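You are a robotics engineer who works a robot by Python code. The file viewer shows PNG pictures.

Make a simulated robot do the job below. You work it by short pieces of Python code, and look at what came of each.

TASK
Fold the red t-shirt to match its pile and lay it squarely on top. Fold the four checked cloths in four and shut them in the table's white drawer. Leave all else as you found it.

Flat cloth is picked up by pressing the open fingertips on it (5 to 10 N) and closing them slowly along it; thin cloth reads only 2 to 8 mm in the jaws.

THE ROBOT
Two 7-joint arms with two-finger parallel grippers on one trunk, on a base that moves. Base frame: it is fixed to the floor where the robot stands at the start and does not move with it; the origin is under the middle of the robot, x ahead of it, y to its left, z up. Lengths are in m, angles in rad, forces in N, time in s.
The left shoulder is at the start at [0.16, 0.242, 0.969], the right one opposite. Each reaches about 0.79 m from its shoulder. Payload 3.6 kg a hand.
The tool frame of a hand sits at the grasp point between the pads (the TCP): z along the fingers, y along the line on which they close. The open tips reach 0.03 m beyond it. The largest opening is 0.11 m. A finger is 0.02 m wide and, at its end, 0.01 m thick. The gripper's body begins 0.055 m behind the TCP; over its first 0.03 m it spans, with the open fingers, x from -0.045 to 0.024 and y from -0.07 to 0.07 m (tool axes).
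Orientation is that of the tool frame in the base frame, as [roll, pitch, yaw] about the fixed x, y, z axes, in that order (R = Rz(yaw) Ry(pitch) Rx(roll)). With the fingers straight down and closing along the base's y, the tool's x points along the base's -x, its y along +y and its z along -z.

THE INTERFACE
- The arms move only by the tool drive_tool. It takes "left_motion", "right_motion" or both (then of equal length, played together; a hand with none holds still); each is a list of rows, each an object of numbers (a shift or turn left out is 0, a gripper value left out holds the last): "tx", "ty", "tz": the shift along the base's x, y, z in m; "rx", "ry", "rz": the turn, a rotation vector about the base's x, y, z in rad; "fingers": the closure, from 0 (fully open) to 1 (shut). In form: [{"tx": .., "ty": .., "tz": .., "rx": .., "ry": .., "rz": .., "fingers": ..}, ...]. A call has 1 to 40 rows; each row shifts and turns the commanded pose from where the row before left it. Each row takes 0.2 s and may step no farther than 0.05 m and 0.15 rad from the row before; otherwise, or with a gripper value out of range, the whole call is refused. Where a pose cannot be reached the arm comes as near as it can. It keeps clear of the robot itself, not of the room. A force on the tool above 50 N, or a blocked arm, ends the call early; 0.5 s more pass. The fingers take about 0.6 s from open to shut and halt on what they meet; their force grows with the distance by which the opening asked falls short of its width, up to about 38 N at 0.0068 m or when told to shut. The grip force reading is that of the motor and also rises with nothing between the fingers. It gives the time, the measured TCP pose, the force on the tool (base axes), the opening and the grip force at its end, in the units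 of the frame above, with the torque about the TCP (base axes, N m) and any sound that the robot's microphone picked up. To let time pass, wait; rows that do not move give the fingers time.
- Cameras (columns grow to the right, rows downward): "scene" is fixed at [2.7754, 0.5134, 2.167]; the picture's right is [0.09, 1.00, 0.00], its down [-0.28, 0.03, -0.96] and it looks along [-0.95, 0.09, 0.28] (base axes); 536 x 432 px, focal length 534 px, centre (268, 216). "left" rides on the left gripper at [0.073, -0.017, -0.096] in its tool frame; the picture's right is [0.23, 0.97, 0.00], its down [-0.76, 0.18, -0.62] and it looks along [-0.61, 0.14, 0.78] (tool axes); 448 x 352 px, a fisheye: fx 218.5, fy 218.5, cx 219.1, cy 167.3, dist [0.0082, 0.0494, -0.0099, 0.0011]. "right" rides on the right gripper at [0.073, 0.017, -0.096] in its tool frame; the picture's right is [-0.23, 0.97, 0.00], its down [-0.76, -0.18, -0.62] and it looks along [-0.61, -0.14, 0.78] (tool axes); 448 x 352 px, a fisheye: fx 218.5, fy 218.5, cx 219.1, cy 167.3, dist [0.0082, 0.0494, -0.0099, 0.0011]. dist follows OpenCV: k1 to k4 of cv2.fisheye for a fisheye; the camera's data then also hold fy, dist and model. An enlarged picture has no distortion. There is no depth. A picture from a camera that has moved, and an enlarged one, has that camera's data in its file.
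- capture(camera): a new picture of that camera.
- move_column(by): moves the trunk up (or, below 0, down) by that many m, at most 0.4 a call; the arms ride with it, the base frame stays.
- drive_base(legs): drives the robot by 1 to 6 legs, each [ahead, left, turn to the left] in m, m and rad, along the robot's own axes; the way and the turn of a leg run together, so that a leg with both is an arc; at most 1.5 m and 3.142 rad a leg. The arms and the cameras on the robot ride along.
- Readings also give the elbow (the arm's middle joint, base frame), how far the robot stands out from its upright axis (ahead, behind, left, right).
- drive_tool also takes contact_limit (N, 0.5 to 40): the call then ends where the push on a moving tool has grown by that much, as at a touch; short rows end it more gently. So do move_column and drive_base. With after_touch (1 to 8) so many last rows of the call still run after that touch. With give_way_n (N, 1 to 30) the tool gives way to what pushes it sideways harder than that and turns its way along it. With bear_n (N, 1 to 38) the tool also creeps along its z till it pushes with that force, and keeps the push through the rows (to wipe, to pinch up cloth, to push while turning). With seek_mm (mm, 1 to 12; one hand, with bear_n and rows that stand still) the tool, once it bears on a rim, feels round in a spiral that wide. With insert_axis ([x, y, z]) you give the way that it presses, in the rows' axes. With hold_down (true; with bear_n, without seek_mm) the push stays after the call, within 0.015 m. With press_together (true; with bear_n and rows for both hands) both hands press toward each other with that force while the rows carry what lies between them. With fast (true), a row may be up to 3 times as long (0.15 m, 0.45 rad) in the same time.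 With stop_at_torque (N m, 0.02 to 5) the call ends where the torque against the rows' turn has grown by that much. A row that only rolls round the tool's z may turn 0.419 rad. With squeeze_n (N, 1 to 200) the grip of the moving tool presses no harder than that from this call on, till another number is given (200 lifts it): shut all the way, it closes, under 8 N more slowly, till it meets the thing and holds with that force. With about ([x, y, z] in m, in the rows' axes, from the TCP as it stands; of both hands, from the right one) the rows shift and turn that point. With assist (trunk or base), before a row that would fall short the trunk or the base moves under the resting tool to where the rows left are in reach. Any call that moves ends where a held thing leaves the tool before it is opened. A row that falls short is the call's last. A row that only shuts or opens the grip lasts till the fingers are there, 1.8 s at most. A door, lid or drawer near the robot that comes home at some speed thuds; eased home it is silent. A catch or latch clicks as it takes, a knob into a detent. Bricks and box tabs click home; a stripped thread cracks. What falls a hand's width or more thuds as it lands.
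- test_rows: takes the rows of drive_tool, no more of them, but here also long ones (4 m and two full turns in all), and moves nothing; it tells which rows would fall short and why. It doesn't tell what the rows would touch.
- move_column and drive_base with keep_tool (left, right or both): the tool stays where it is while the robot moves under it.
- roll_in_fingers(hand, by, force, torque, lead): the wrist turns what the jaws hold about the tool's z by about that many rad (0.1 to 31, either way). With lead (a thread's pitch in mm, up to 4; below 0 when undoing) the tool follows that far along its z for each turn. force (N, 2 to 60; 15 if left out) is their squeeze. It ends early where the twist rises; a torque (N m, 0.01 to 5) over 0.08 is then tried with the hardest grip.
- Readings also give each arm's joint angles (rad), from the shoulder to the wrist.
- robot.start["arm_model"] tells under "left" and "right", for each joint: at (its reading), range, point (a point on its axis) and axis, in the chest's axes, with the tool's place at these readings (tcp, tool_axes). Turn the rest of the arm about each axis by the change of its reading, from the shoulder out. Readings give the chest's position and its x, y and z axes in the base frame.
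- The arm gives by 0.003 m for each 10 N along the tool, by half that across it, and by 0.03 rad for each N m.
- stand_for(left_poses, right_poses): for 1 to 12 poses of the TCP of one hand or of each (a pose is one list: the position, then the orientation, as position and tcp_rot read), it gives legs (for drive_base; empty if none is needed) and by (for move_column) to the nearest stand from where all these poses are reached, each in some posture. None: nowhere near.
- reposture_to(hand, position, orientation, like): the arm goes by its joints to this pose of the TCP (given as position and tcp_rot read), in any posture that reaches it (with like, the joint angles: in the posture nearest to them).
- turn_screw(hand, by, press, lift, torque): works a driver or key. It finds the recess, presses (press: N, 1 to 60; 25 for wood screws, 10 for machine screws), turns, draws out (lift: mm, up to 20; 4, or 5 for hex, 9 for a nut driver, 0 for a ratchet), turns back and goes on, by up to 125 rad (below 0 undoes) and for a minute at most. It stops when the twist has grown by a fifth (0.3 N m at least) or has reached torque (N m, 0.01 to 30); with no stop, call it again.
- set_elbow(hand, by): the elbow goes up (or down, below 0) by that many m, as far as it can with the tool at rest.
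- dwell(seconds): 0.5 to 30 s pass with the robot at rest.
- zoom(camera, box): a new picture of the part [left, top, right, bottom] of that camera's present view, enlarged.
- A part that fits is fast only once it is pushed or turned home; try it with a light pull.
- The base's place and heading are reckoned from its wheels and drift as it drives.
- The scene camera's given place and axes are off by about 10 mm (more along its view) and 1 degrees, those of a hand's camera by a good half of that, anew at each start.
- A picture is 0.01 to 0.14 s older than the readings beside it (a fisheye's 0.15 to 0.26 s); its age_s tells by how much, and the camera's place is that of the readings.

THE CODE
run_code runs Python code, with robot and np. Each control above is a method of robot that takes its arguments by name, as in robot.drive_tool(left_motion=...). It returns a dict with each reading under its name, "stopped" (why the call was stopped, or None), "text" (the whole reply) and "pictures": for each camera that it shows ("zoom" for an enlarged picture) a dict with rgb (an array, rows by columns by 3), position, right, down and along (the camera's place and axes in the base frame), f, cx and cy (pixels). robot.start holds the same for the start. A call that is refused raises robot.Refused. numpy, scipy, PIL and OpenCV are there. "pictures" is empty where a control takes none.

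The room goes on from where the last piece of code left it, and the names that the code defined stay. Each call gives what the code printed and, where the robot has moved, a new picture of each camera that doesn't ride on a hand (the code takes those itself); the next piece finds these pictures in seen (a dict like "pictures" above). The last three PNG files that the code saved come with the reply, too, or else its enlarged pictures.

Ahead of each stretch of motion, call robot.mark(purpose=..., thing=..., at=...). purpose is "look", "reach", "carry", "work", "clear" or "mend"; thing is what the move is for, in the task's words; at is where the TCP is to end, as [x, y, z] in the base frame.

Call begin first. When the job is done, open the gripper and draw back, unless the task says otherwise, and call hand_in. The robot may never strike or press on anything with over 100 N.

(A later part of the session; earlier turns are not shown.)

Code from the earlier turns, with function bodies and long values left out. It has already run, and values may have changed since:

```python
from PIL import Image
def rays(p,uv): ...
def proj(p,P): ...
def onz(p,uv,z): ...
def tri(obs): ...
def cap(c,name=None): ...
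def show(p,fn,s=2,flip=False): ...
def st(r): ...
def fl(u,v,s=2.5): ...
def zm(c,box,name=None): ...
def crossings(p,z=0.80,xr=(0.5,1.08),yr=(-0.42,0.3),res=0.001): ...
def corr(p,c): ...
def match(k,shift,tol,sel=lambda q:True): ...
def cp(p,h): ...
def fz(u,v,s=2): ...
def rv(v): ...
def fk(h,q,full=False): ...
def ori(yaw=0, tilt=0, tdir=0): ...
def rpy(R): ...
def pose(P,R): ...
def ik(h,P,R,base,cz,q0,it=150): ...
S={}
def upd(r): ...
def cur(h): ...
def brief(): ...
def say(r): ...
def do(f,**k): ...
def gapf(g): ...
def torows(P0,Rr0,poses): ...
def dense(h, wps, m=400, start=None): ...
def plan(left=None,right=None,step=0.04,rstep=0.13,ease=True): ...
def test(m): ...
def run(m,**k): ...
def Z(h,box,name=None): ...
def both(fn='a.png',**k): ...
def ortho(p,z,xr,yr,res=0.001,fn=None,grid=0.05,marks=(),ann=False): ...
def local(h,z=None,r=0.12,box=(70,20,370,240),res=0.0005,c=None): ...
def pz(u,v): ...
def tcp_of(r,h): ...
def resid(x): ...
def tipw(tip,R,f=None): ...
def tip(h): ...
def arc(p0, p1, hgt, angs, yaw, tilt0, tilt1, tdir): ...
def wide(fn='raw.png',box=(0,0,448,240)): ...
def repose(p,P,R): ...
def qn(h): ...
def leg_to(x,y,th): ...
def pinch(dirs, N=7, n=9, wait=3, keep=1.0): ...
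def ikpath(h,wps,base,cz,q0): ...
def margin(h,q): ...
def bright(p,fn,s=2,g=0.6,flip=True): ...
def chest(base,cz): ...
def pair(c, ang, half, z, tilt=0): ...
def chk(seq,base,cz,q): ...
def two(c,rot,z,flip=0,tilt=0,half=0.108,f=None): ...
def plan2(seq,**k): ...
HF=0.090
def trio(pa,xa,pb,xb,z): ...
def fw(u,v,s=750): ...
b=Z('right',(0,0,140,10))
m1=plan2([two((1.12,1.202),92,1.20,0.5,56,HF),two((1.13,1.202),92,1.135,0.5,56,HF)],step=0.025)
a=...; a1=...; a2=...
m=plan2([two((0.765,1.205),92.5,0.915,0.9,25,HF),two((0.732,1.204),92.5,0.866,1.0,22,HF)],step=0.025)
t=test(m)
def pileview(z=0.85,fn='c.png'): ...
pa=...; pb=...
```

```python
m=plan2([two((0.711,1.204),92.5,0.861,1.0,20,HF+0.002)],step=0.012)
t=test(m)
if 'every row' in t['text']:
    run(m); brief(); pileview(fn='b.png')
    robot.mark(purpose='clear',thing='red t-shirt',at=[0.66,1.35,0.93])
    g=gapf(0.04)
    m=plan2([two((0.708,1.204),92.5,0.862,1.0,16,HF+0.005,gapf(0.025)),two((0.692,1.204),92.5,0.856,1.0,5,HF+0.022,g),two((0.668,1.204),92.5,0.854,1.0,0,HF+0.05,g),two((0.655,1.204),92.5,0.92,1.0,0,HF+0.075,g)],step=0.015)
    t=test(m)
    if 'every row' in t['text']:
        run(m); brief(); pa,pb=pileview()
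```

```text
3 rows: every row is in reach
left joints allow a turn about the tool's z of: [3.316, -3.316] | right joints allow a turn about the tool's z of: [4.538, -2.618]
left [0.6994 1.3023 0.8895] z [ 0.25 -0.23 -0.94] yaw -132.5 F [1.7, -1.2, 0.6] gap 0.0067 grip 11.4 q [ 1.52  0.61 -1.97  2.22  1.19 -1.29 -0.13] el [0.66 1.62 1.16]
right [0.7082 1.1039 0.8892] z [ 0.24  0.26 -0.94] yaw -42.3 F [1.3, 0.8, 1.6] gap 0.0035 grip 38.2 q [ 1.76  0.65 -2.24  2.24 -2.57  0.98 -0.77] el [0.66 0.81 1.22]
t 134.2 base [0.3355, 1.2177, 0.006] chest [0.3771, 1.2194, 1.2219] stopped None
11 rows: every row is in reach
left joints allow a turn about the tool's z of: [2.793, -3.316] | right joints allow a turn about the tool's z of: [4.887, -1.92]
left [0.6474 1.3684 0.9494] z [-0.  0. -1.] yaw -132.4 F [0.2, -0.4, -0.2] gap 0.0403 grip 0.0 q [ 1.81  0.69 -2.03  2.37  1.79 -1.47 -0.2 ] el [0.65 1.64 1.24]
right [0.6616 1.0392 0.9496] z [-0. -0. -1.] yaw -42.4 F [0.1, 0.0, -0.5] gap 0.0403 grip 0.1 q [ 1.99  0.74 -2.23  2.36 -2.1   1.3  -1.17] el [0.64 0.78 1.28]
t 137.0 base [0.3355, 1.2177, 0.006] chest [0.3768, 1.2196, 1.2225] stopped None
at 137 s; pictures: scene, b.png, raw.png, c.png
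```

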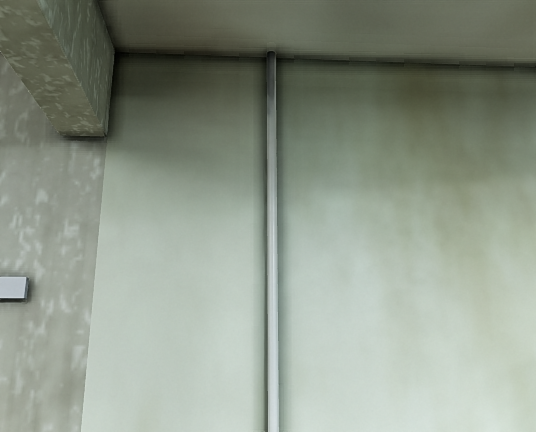

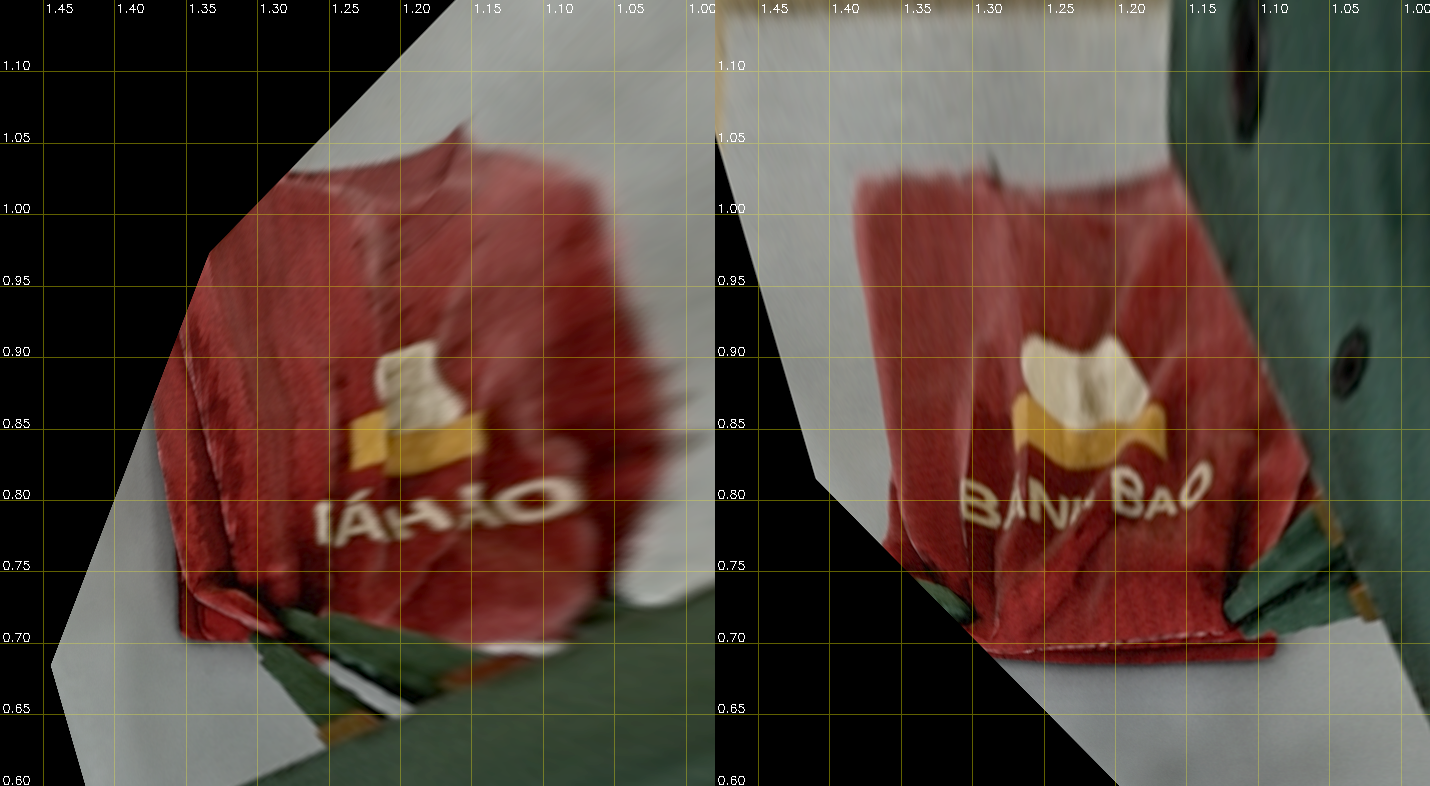

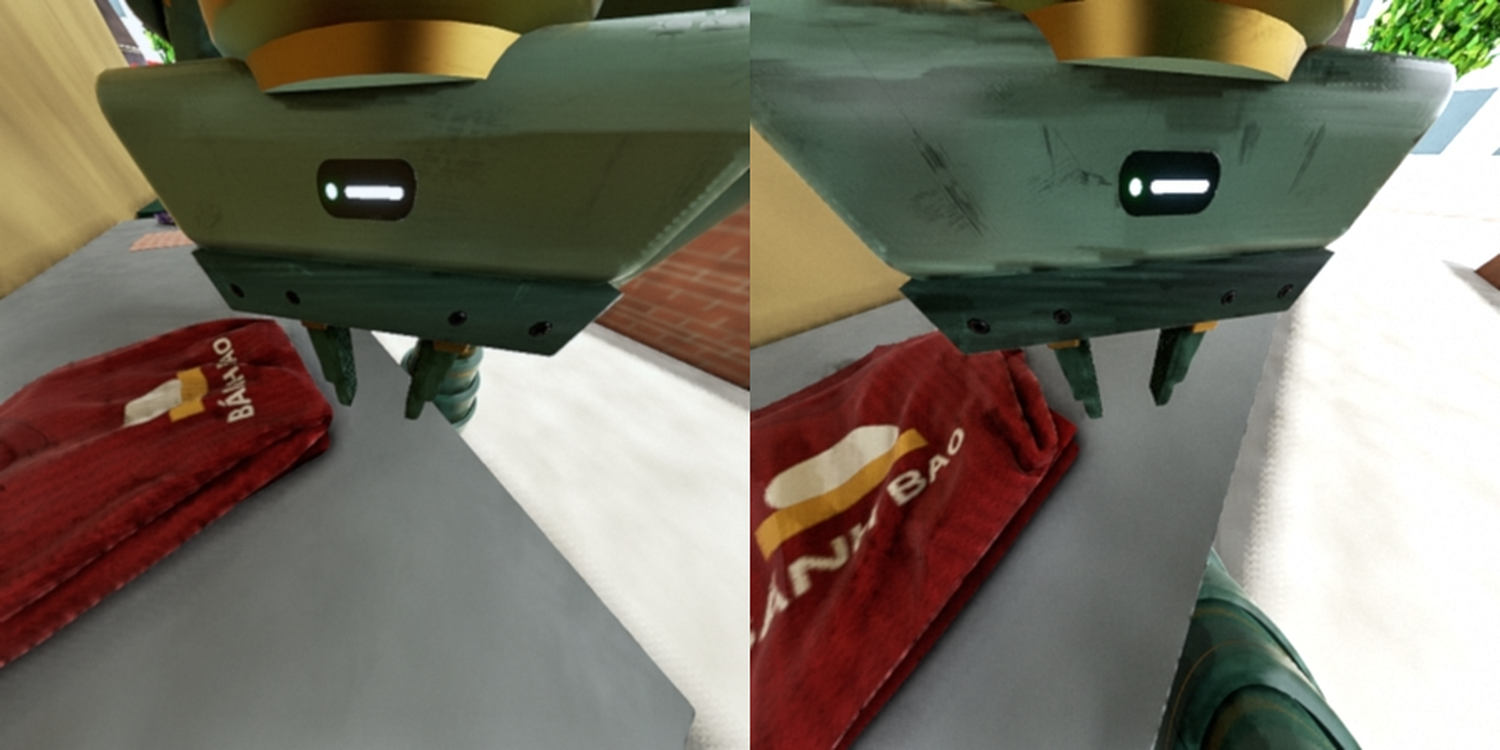

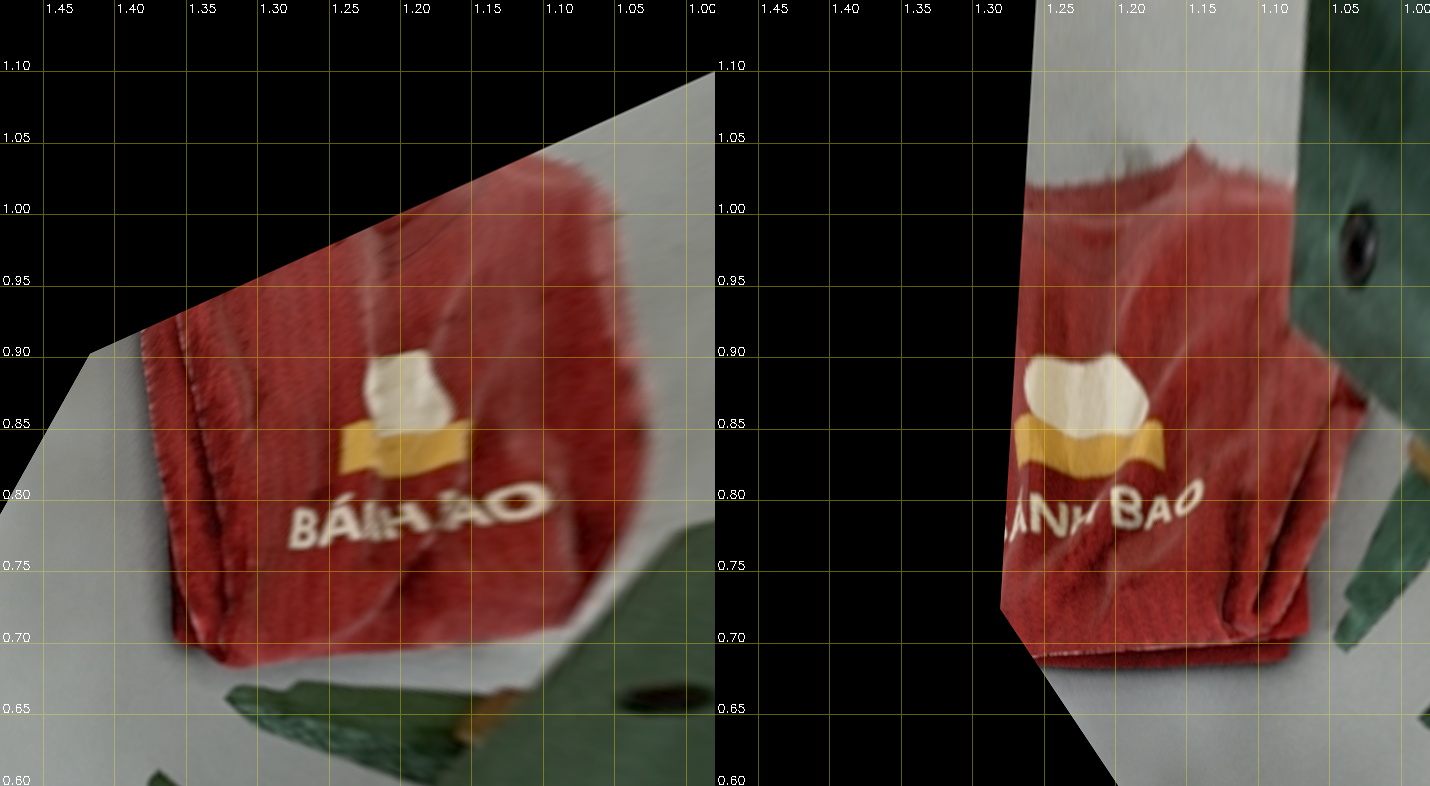

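```python
robot.mark(purpose='look',thing='red t-shirt on its pile',at=[0.84,1.36,1.12])
m=plan(left=[tipw([0.72,1.37,1.03],ori(-112)),tipw([0.84,1.36,1.10],ori(-90))],right=[tipw([0.70,1.05,1.03],ori(-36)),tipw([0.76,1.08,1.10],ori(-30))])
t=test(m)
if 'every row' in t['text']:
    run(m); brief()
    pa=Z('left',(70,0,380,230)); pb=Z('right',(150,0,448,230))
    a1=ortho(pa,0.845,(0.6,1.15),(0.98,1.48),0.0007,None,0.05,ann=True); a2=ortho(pb,0.845,(0.6,1.15),(0.98,1.48),0.0007,None,0.05,ann=True)
    Image.fromarray((255*(np.hstack([a1,a2])/255.)**0.7).astype(np.uint8)).save('c.png')
    bright(pa,'a.png',g=0.7); bright(pb,'b.png',g=0.7)
```

```text
8 rows: every row is in reach
left joints allow a turn about the tool's z of: [3.665, -3.491] | right joints allow a turn about the tool's z of: [4.887, -1.047]
left [0.8405 1.3607 1.1299] z [ 0.   -0.01 -1.  ] yaw -90.3 F [0.1, -0.5, -0.2] gap 0.0403 grip 0.0 q [ 2.17  0.48 -1.95  1.57  2.53 -1.73 -0.08] el [0.65 1.58 1.34]
right [0.7602 1.0801 1.13  ] z [-0.  0. -1.] yaw -30.1 F [0.1, -0.3, -0.8] gap 0.0403 grip 0.1 q [ 2.3   0.59 -2.    1.93 -1.6   1.62 -1.92] el [0.63 0.83 1.37]
t 139.1 base [0.3355, 1.2177, 0.006] chest [0.3768, 1.2196, 1.2225] stopped None
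at 139 s; pictures: scene, c.png, a.png, b.png
```

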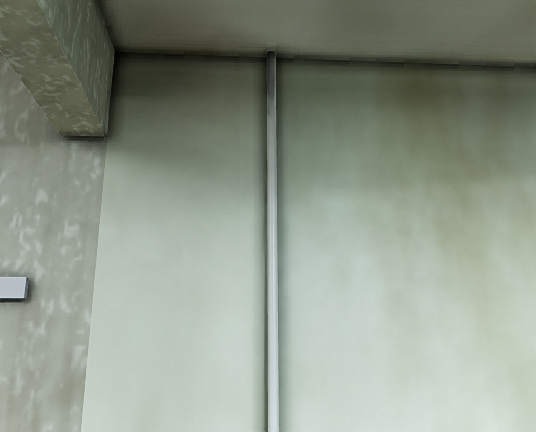

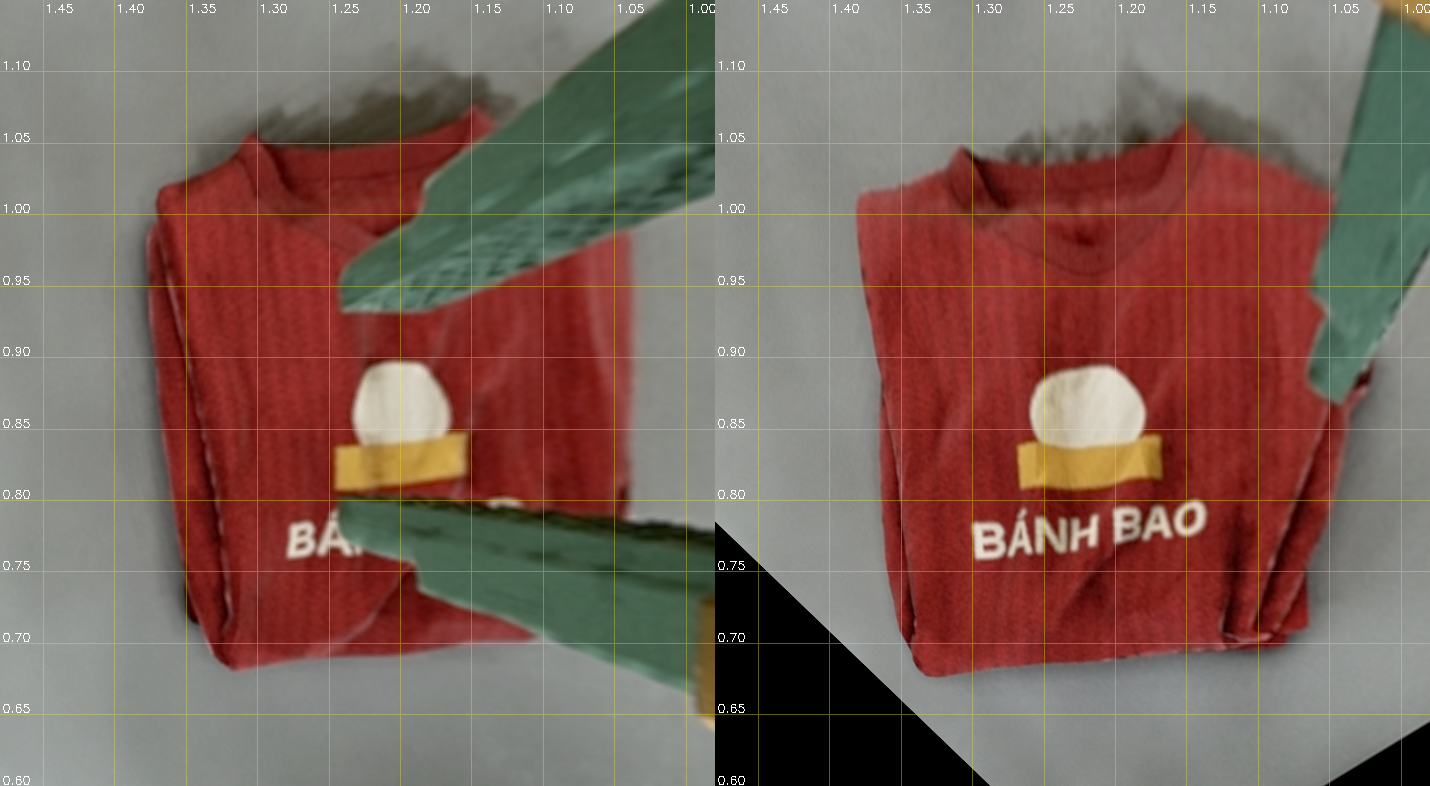

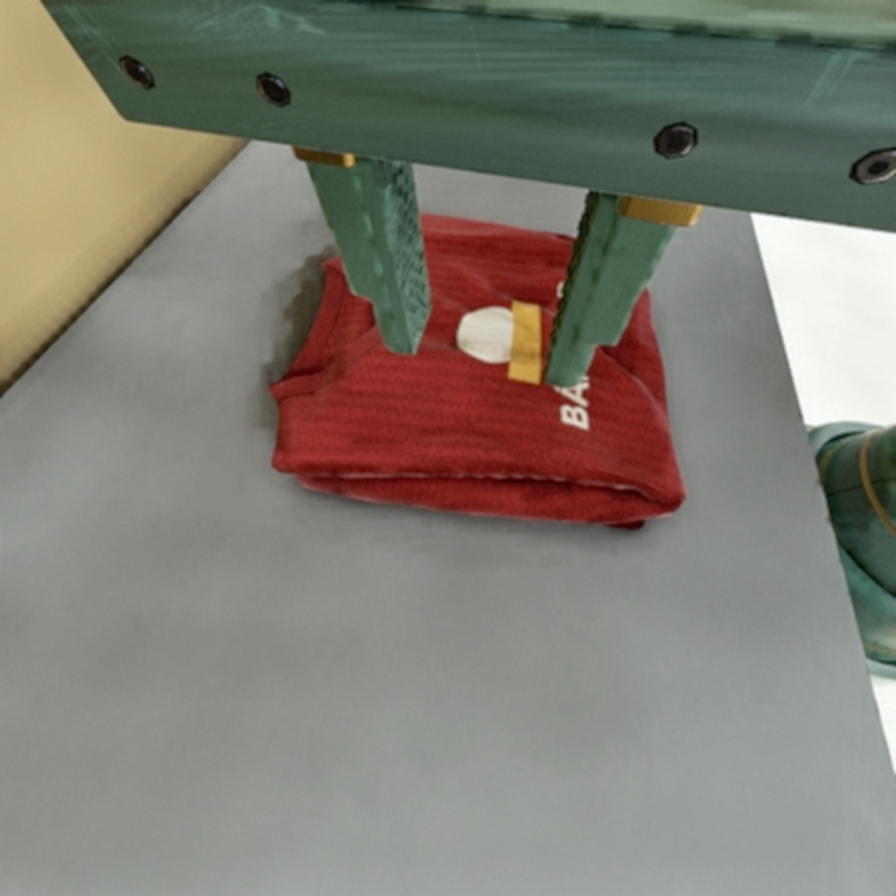

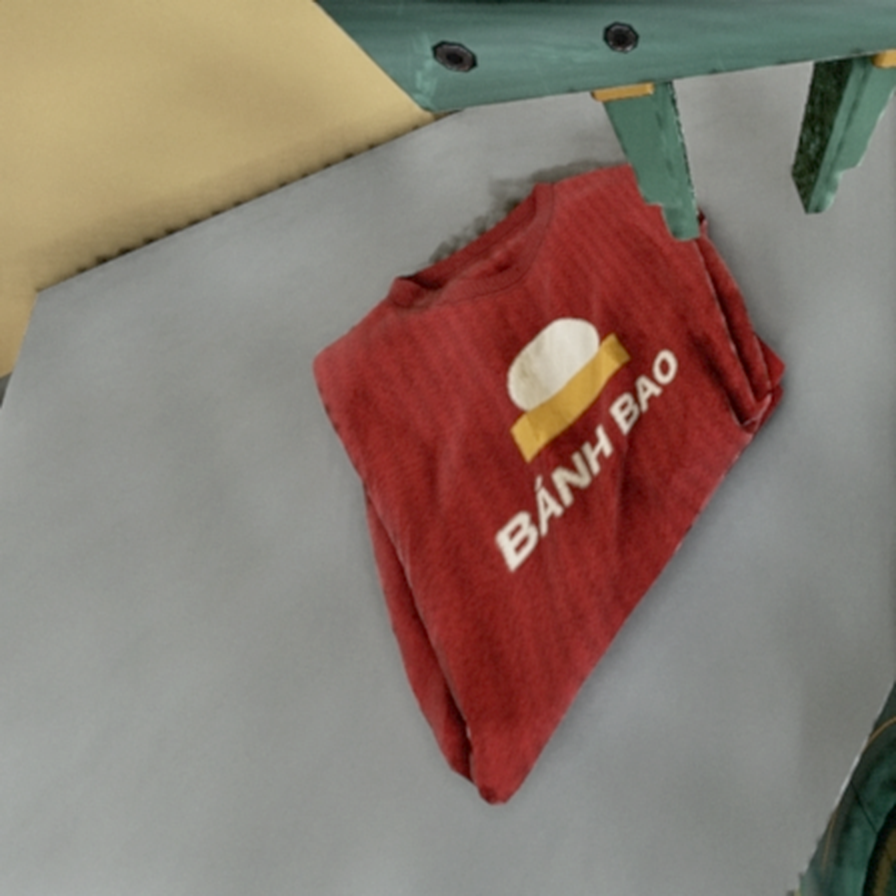

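```python
robot.mark(purpose='mend',thing='red t-shirt: sides overhang the pile',at=[0.92,0.92,0.99])
m=plan(right=[tipw([0.92,0.91,0.97],ori(-90))],left=[tipw([0.92,1.43,0.99],ori(-90))])
t=test(m)
if 'every row' in t['text']:
    run(m); brief()
    pa=Z('left',(70,0,380,230)); pb=Z('right',(60,0,400,20))
    a1=ortho(pa,0.84,(0.6,1.15),(0.98,1.48),0.0007,None,0.05,ann=True); a2=ortho(pb,0.83,(0.6,1.15),(0.9,1.3),0.0007,None,0.05,ann=True)
    Image.fromarray((255*(np.hstack([a1,a2])/255.)**0.7).astype(np.uint8)).save('c.png')
    bright(pa,'a.png',g=0.7); bright(pb,'b.png',g=0.7)
```

```text
10 rows: every row is in reach
left joints allow a turn about the tool's z of: [2.793, -3.665] | right joints allow a turn about the tool's z of: [4.538, -1.396]
left [0.9191 1.4292 1.0201] z [ 0.  0. -1.] yaw -89.9 F [0.1, -0.5, 0.0] gap 0.0403 grip 0.0 q [ 1.88  0.49 -1.96  1.23  2.31 -1.62 -0.41] el [0.68 1.58 1.26]
right [0.9197 0.9099 1.0002] z [-0.  0. -1.] yaw -90.2 F [-0.2, 0.1, -0.6] gap 0.0403 grip 0.1 q [ 1.94  0.64 -2.16  1.2  -1.64  1.49 -1.55] el [0.66 0.81 1.27]
t 141.7 base [0.3355, 1.2177, 0.006] chest [0.377, 1.2196, 1.222] stopped None
at 142 s; pictures: scene, c.png, a.png, b.png
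```

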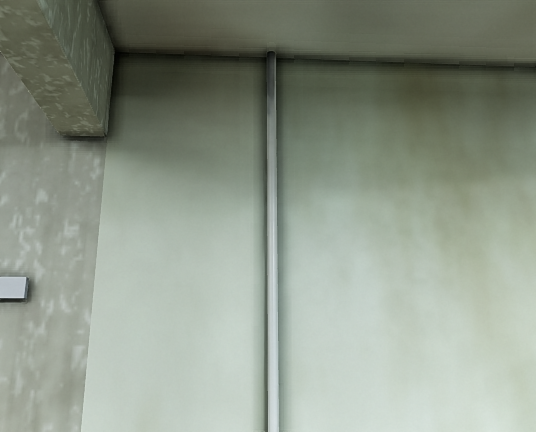

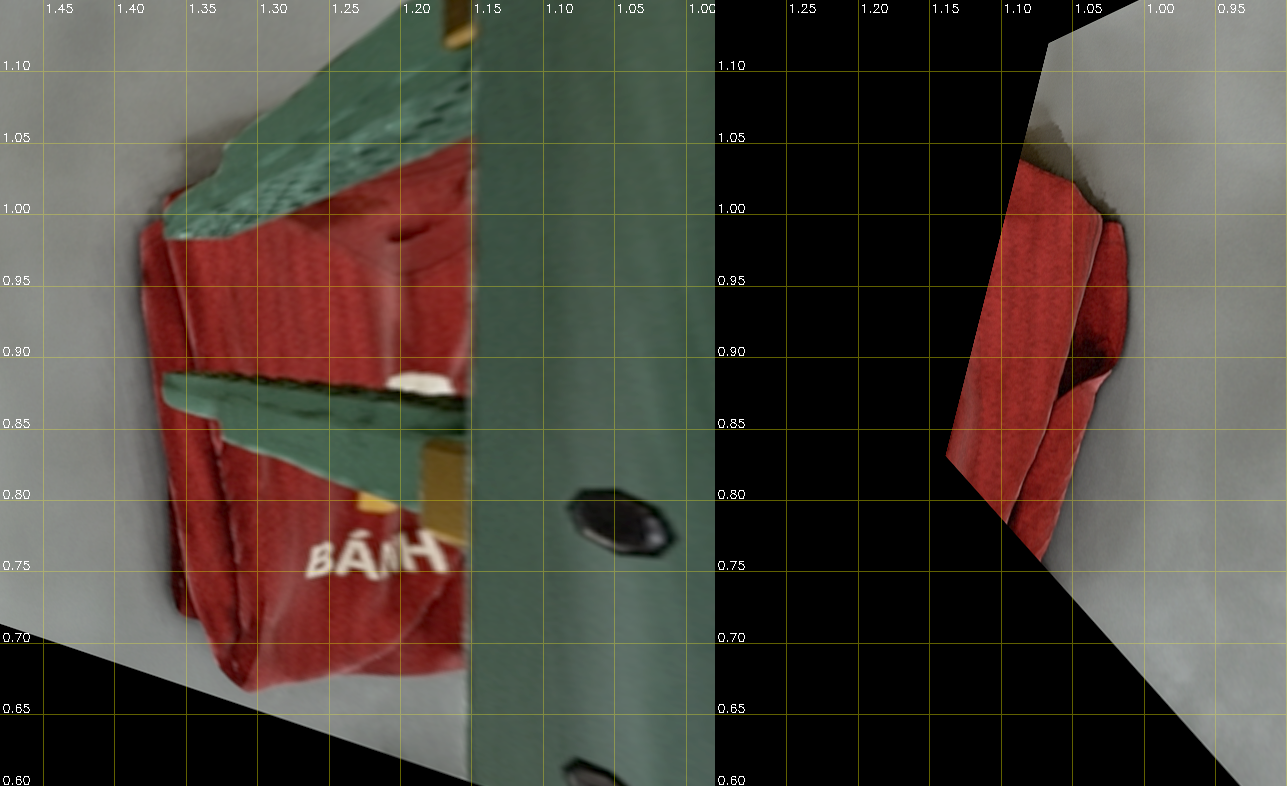

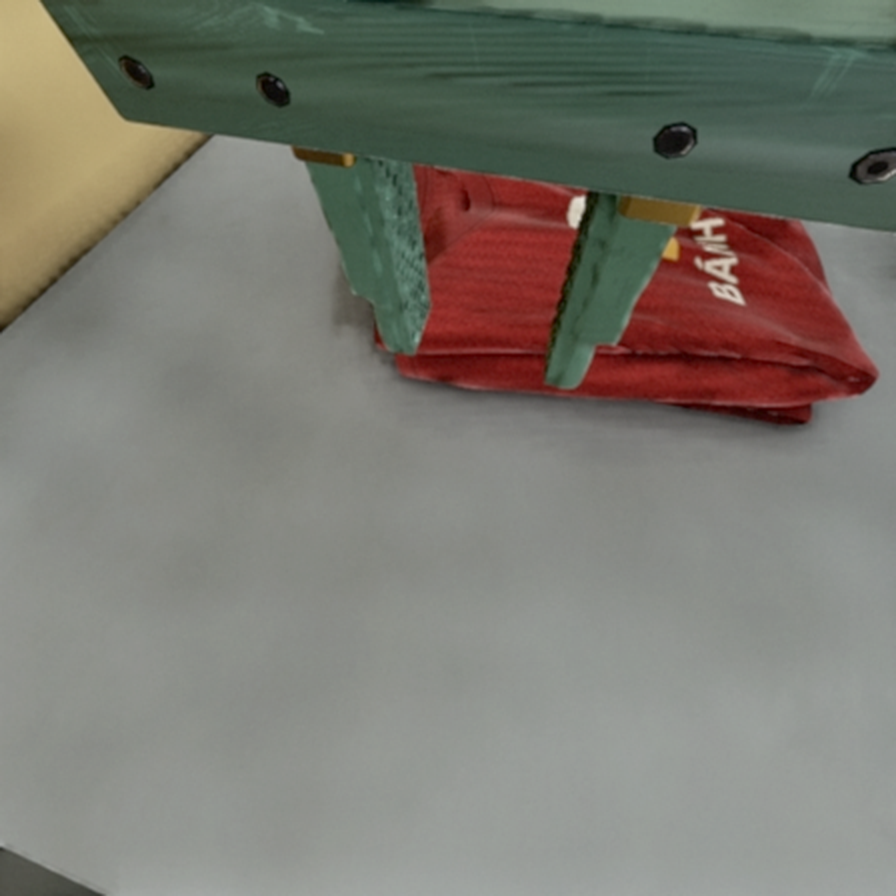

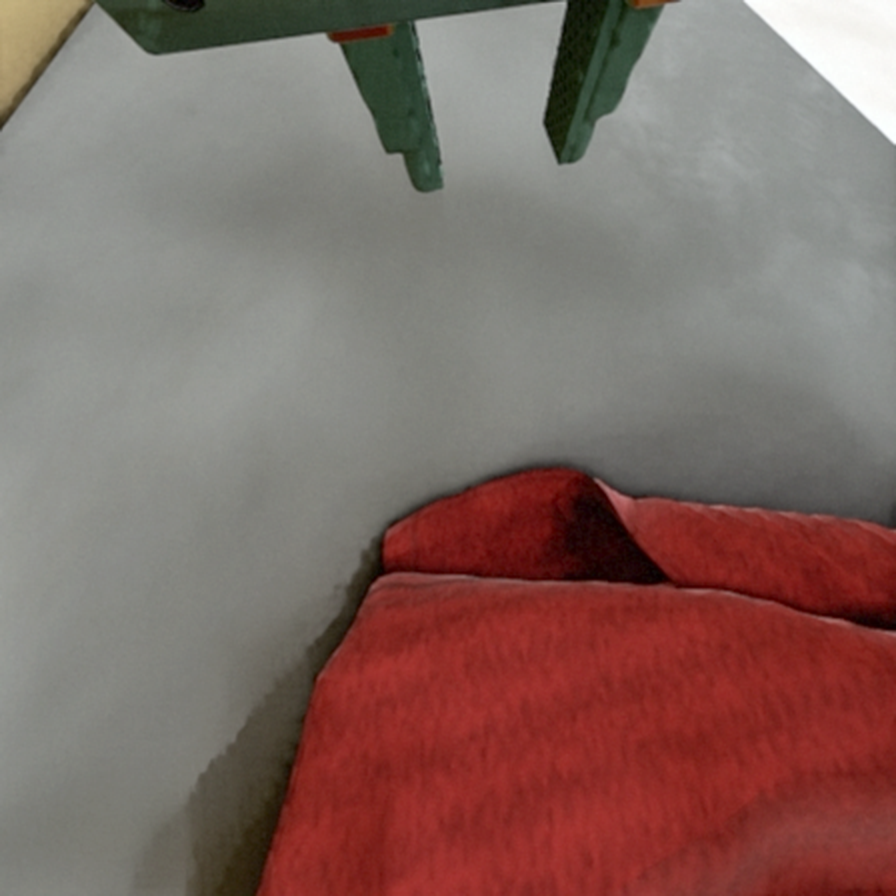

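```python
def gen(c,ang,z,yl,yr,half,f=None,tilt=0,tdir=0):
    u=np.array([np.cos(np.radians(ang)),np.sin(np.radians(ang))]); c=np.array(c)
    return (tipw([*(c+half*u),z],ori(yl,tilt,tdir),f),tipw([*(c-half*u),z],ori(yr,tilt,tdir),f))
q={h:qn(h) for h in('left','right')}
Ba=(0.22,1.15,0.0)
q=chk([gen((0.73,1.21),92,0.92,-105,-95,0.095),gen((0.73,1.21),92,0.85,-105,-95,0.095),gen((0.70,1.13),117,0.87,-85,-75,0.09),gen((0.70,1.02),155,0.85,-50,-42,0.09)],Ba,1.1,q)
robot.mark(purpose='mend',thing='red t-shirt: take it off the pile by its fold',at=[0.725,1.305,0.88])
do('drive_base',legs=[leg_to(*Ba)])
do('move_column',by=-0.12,keep_tool='both'); brief()
g=gapf(0.045)
m=plan2([gen((0.735,1.21),93,0.905,-105,-95,0.093,g)])
t=test(m)
if 'every row' in t['text']:
    run(m); brief(); both(z=0.852,r=0.1,res=0.0004)
```

```text
left [(0.0, 0.52), (0.0, 0.62), (0.0, 0.54), (0.0, 0.25)] [ 2.2  -0.15 -2.    1.68  2.3  -1.26  1.13]
   right [(0.0, 0.64), (0.0, 0.58), (0.0, 0.54), (0.0, 0.45)] [ 2.13  0.51 -2.11  1.59 -1.69  1.41 -1.86]
left [0.8072 1.3592 1.0211] z [-0.    0.01 -1.  ] yaw -90.3 F [0.2, -0.4, 0.0] gap 0.0403 grip 0.0 q [ 2.25  0.56 -1.93  1.4   2.55 -1.87 -0.22] el [0.58 1.54 1.21]
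right [0.8046 0.8396 1.0009] z [-0.  0. -1.] yaw -90.2 F [-0.1, 0.3, -0.8] gap 0.0403 grip 0.1 q [ 2.35  0.74 -2.16  1.41 -1.68  1.74 -1.58] el [0.54 0.72 1.21]
t 145.8 base [0.2178, 1.1527, -0.004] chest [0.304, 1.1524, 1.1049] stopped None
9 rows: every row is in reach
left joints allow a turn about the tool's z of: [3.491, -3.665] | right joints allow a turn about the tool's z of: [4.189, -2.269]
left [0.7297 1.304  0.9347] z [ 0.   -0.01 -1.  ] yaw -104.8 F [0.2, -0.6, -0.3] gap 0.0434 grip 0.0 q [ 2.13  0.61 -1.9   1.82  2.29 -1.64 -0.2 ] el [0.58 1.55 1.18]
right [0.7397 1.1166 0.9344] z [ 0. -0. -1.] yaw -95.5 F [0.2, -0.4, -0.5] gap 0.0434 grip 0.1 q [ 2.15  0.24 -1.95  1.58 -1.68  1.54 -0.7 ] el [0.62 0.86 1.19]
t 148.6 base [0.2179, 1.1527, -0.004] chest [0.3044, 1.1524, 1.1029] stopped None
at 149 s; pictures: scene, a.png, raw.png
```

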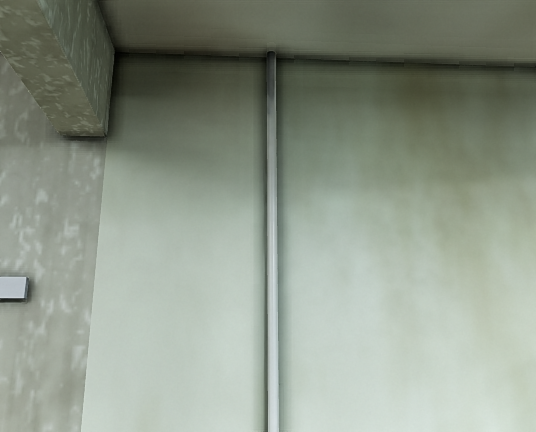

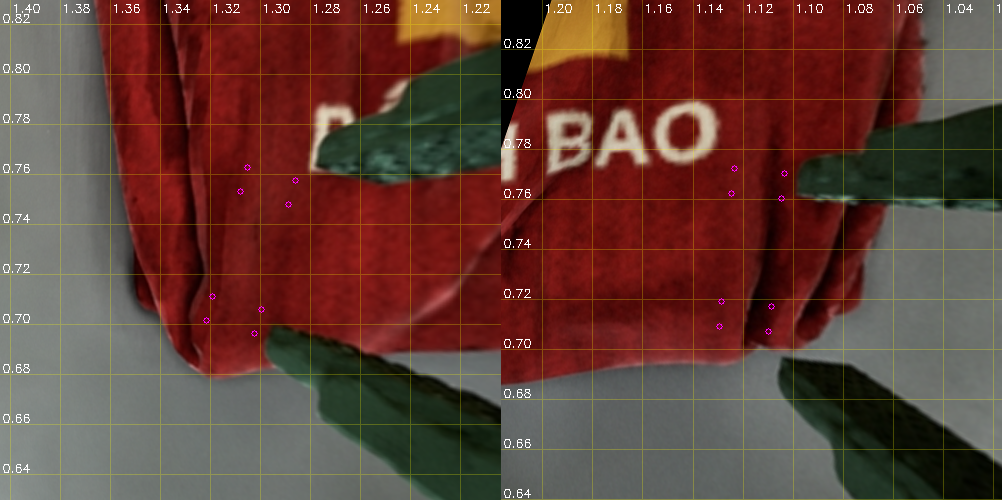

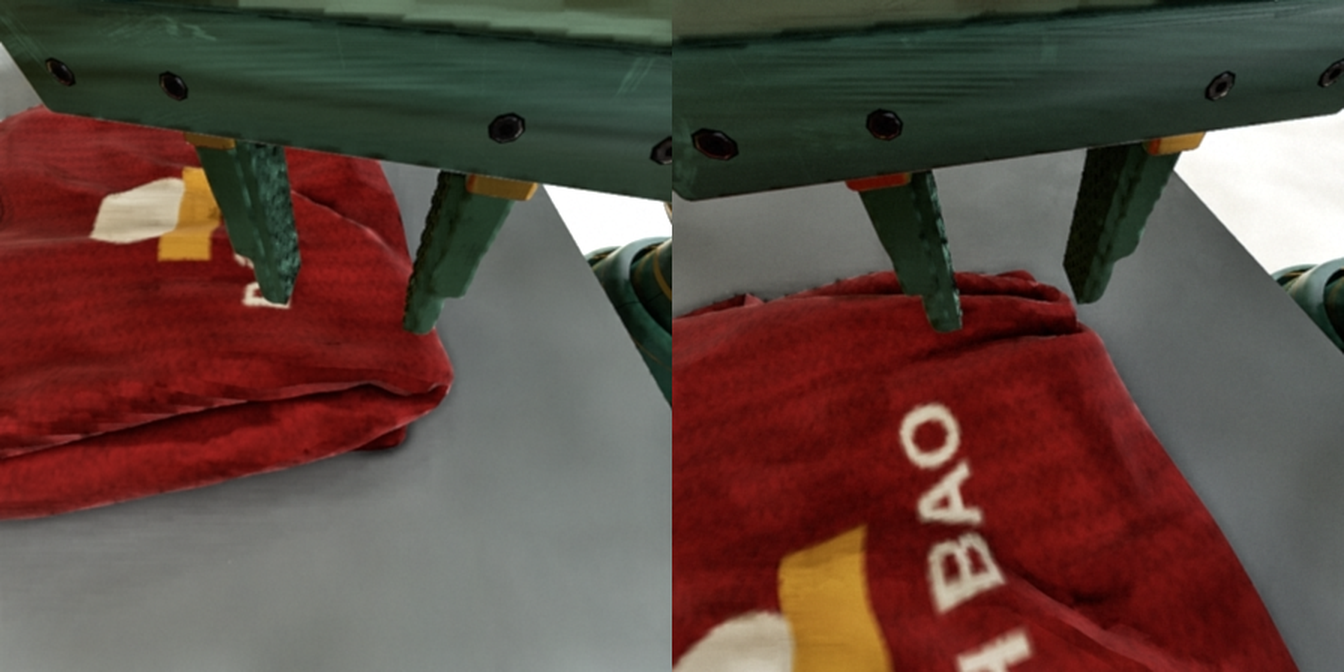

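```python
def pinch(dirs,N=7,n=9,wait=3,keep=1.0,**kw):
    mo={}
    for h,d in dirs.items():
        g0=S[h+'_finger_gap']; rows=[{} for _ in range(wait)]
        d=np.zeros(2) if d is None else np.array(d,float)*keep*(g0-0.004)/2/n
        for i in range(n): rows.append({'tx':float(d[0]),'ty':float(d[1]),'fingers':gapf(g0*(1-(i+1)/n))})
        rows+=[{'fingers':1.0},{'fingers':1.0}]
        mo[h+'_motion']=rows
    return do('drive_tool',**mo,bear_n=N,**kw)
run(plan(left=[tipw([0.727,1.306,0.852],ori(-105))],right=[tipw([0.738,1.120,0.852],ori(-95))],step=0.025))
print(S['left_ft_force'],S['right_ft_force'])
pinch({'left':None,'right':None},N=7,wait=5,squeeze_n=35); brief()
both(z=0.852,r=0.1,res=0.0004);
```

```text
left joints allow a turn about the tool's z of: [3.491, -3.491] | right joints allow a turn about the tool's z of: [4.189, -2.269]
[0.8, -0.7, 3.1] [0.9, 0.2, 3.3]
left joints allow a turn about the tool's z of: [3.491, -3.665] | right joints allow a turn about the tool's z of: [4.189, -2.269] | stopped in row 11 (right hand): the held thing left the tool; the commanded pose is now the measured one
left [0.7276 1.3048 0.8815] z [-0. -0. -1.] yaw -105.1 F [-0.2, -0.3, 3.5] gap 0.0134 grip 0.6 q [ 2.01  0.61 -1.92  1.82  2.14 -1.56 -0.21] el [0.59 1.55 1.14]
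right [0.739  1.1199 0.8837] z [ 0.01 -0.   -1.  ] yaw -94.6 F [0.3, -0.5, 3.2] gap 0.0131 grip 2.4 q [ 2.06  0.22 -1.98  1.57 -1.74  1.45 -0.65] el [0.63 0.87 1.16]
t 153.3 base [0.2178, 1.1527, -0.004] chest [0.304, 1.1523, 1.1029] stopped stopped in row 11 (right hand): the held thing left the tool; the commanded pose is now the measured one
at 153 s; pictures: scene, a.png, raw.png
```

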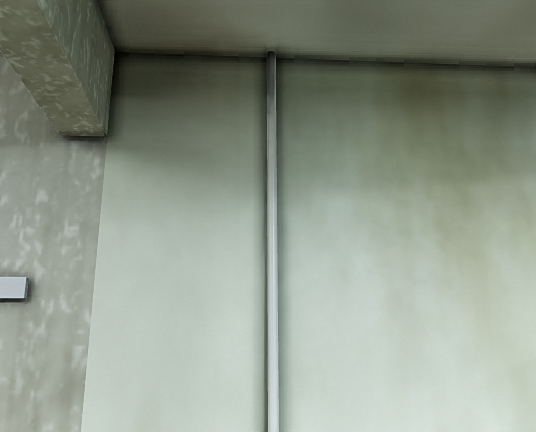

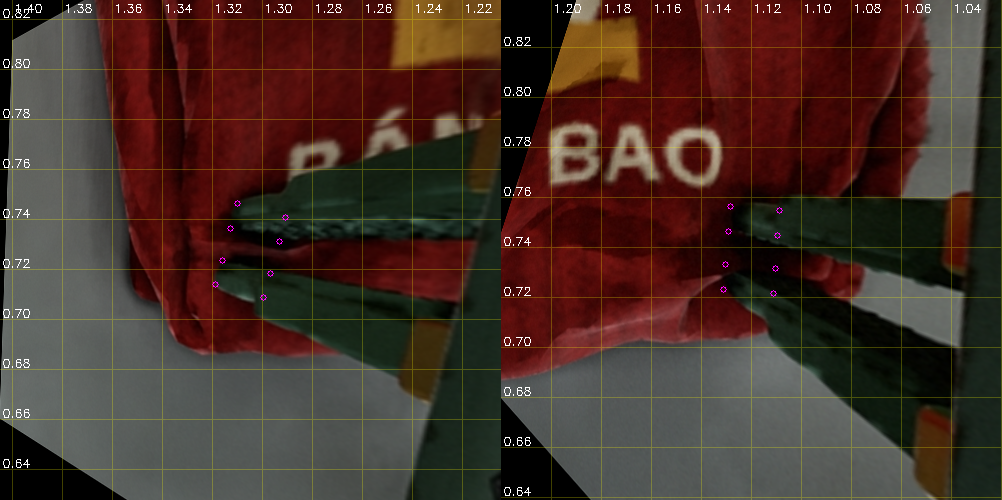

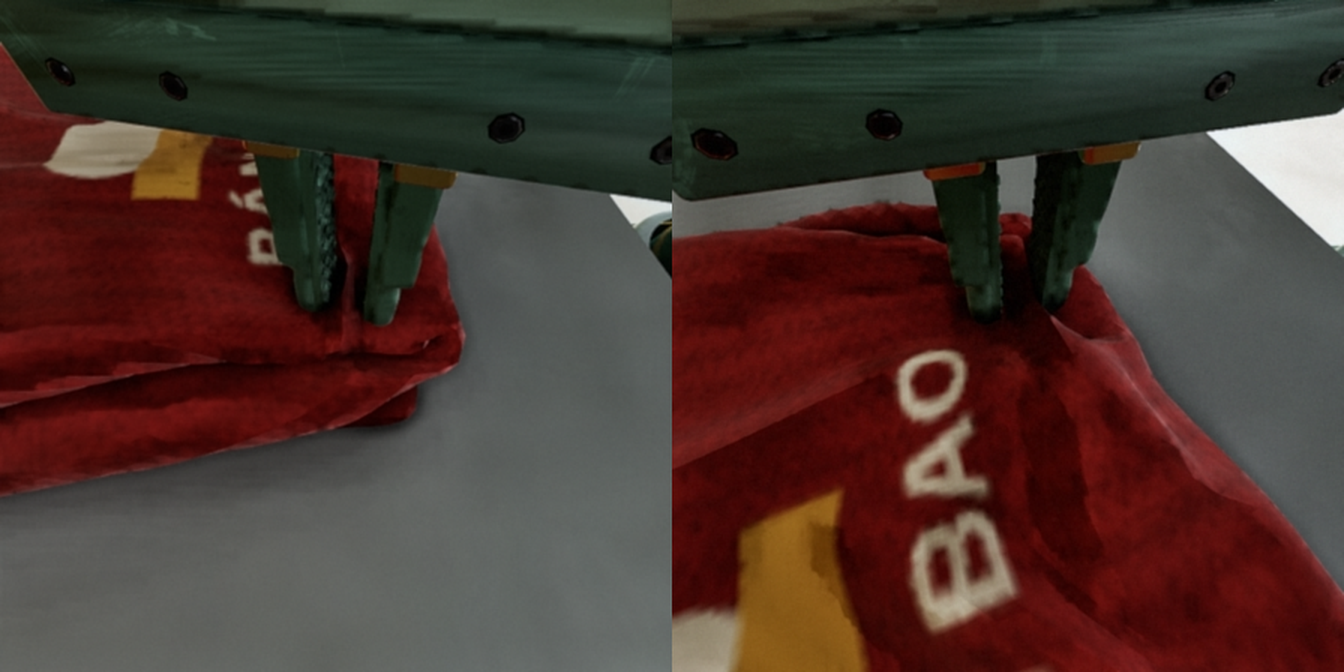

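```python
do('drive_tool',left_motion=[{'fingers':1.0},{}],right_motion=[{'fingers':1.0},{}],bear_n=7); brief()
both(z=0.852,r=0.1,res=0.0004);
```

```text
left joints allow a turn about the tool's z of: [3.491, -3.665] | right joints allow a turn about the tool's z of: [4.189, -2.269]
left [0.7274 1.3045 0.8804] z [ 0. -0. -1.] yaw -105.0 F [1.6, 0.2, 6.6] gap 0.0022 grip 38.1 q [ 2.01  0.61 -1.92  1.82  2.13 -1.55 -0.21] el [0.59 1.55 1.14]
right [0.7391 1.1202 0.8827] z [ 0.01 -0.   -1.  ] yaw -94.6 F [-0.3, -1.5, 7.1] gap 0.005 grip 10.5 q [ 2.05  0.22 -1.98  1.57 -1.74  1.45 -0.64] el [0.63 0.87 1.16]
t 158.7 base [0.2179, 1.1527, -0.004] chest [0.304, 1.1521, 1.1031] stopped None
at 159 s; pictures: scene, a.png, raw.png
```

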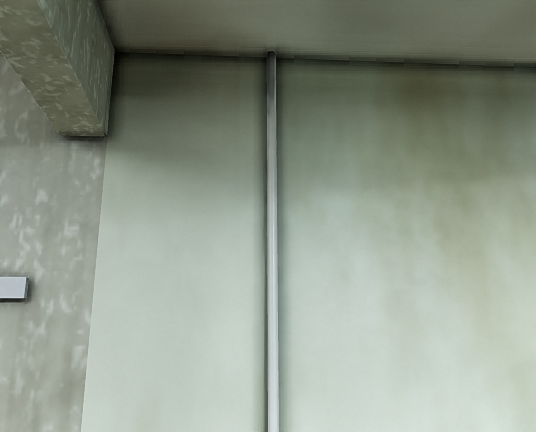

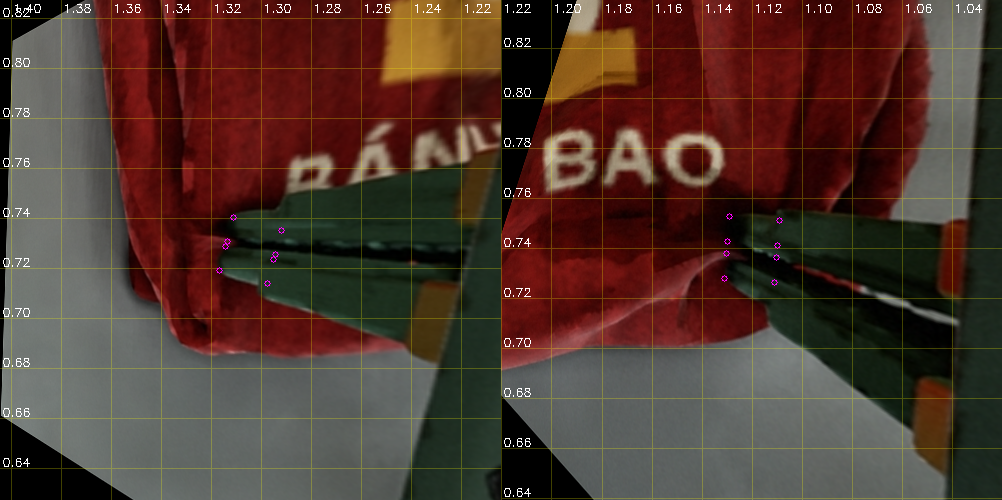

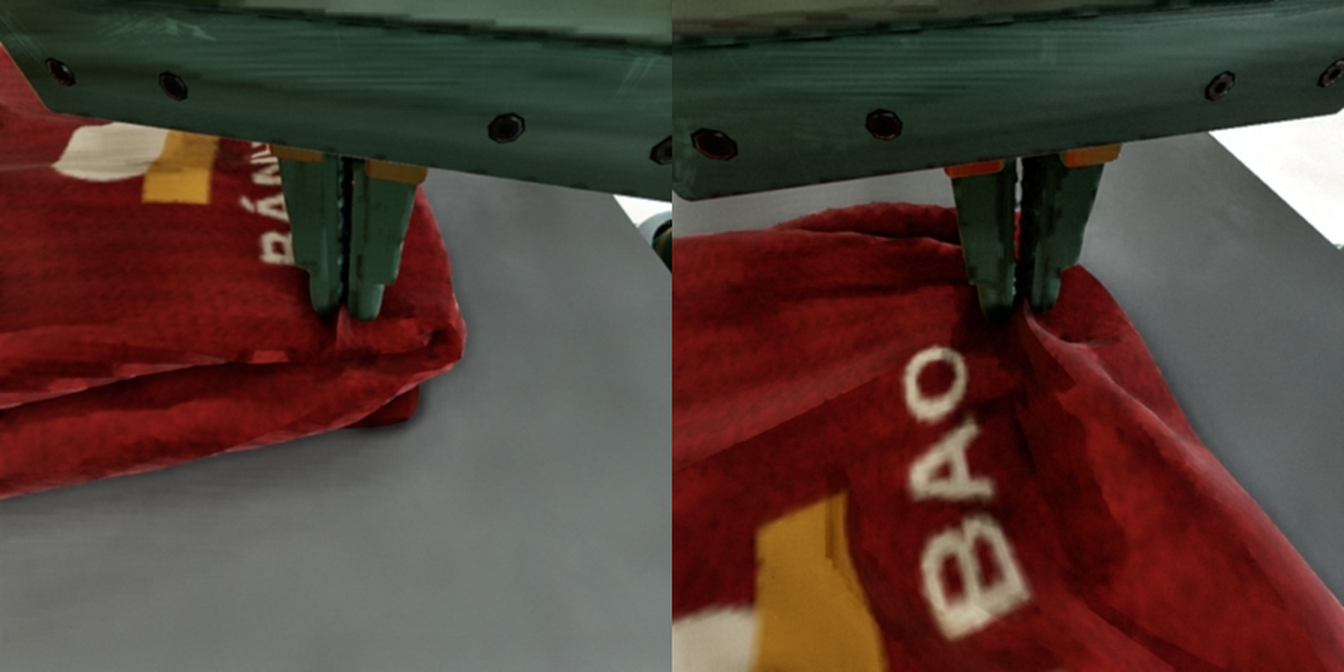

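```python
robot.mark(purpose='mend',thing='red t-shirt: slide it back onto the table',at=[0.625,0.68,0.85])
m=plan2([gen((0.715,1.195),100,0.872,-100,-90,0.091),gen((0.69,1.12),120,0.868,-85,-75,0.091),gen((0.70,1.0),155,0.848,-52,-44,0.091)],step=0.025,rstep=0.09)
t=test(m)
if 'every row' in t['text']:
    run(m); brief(); pa,pb=wide()
```

```text
14 rows: every row is in reach
left joints allow a turn about the tool's z of: [4.887, -2.269] | right joints allow a turn about the tool's z of: [4.887, -1.047]
left [0.6175 1.0388 0.8751] z [-0.   -0.01 -1.  ] yaw -52.2 F [0.7, 0.4, 0.0] gap 0.0021 grip 38.5 q [ 2.13 -0.2  -1.97  1.6   2.28 -1.31  1.11] el [0.61 1.3  1.18]
right [0.7825 0.9615 0.8748] z [-0.01 -0.01 -1.  ] yaw -44.1 F [-0.3, 0.0, -0.8] gap 0.0045 grip 7.5 q [ 2.1   0.55 -2.13  1.58 -1.7   1.41 -1.87] el [0.59 0.77 1.17]
t 162.1 base [0.2179, 1.1527, -0.004] chest [0.3046, 1.1524, 1.1031] stopped None
at 162 s; pictures: scene, raw.png
```

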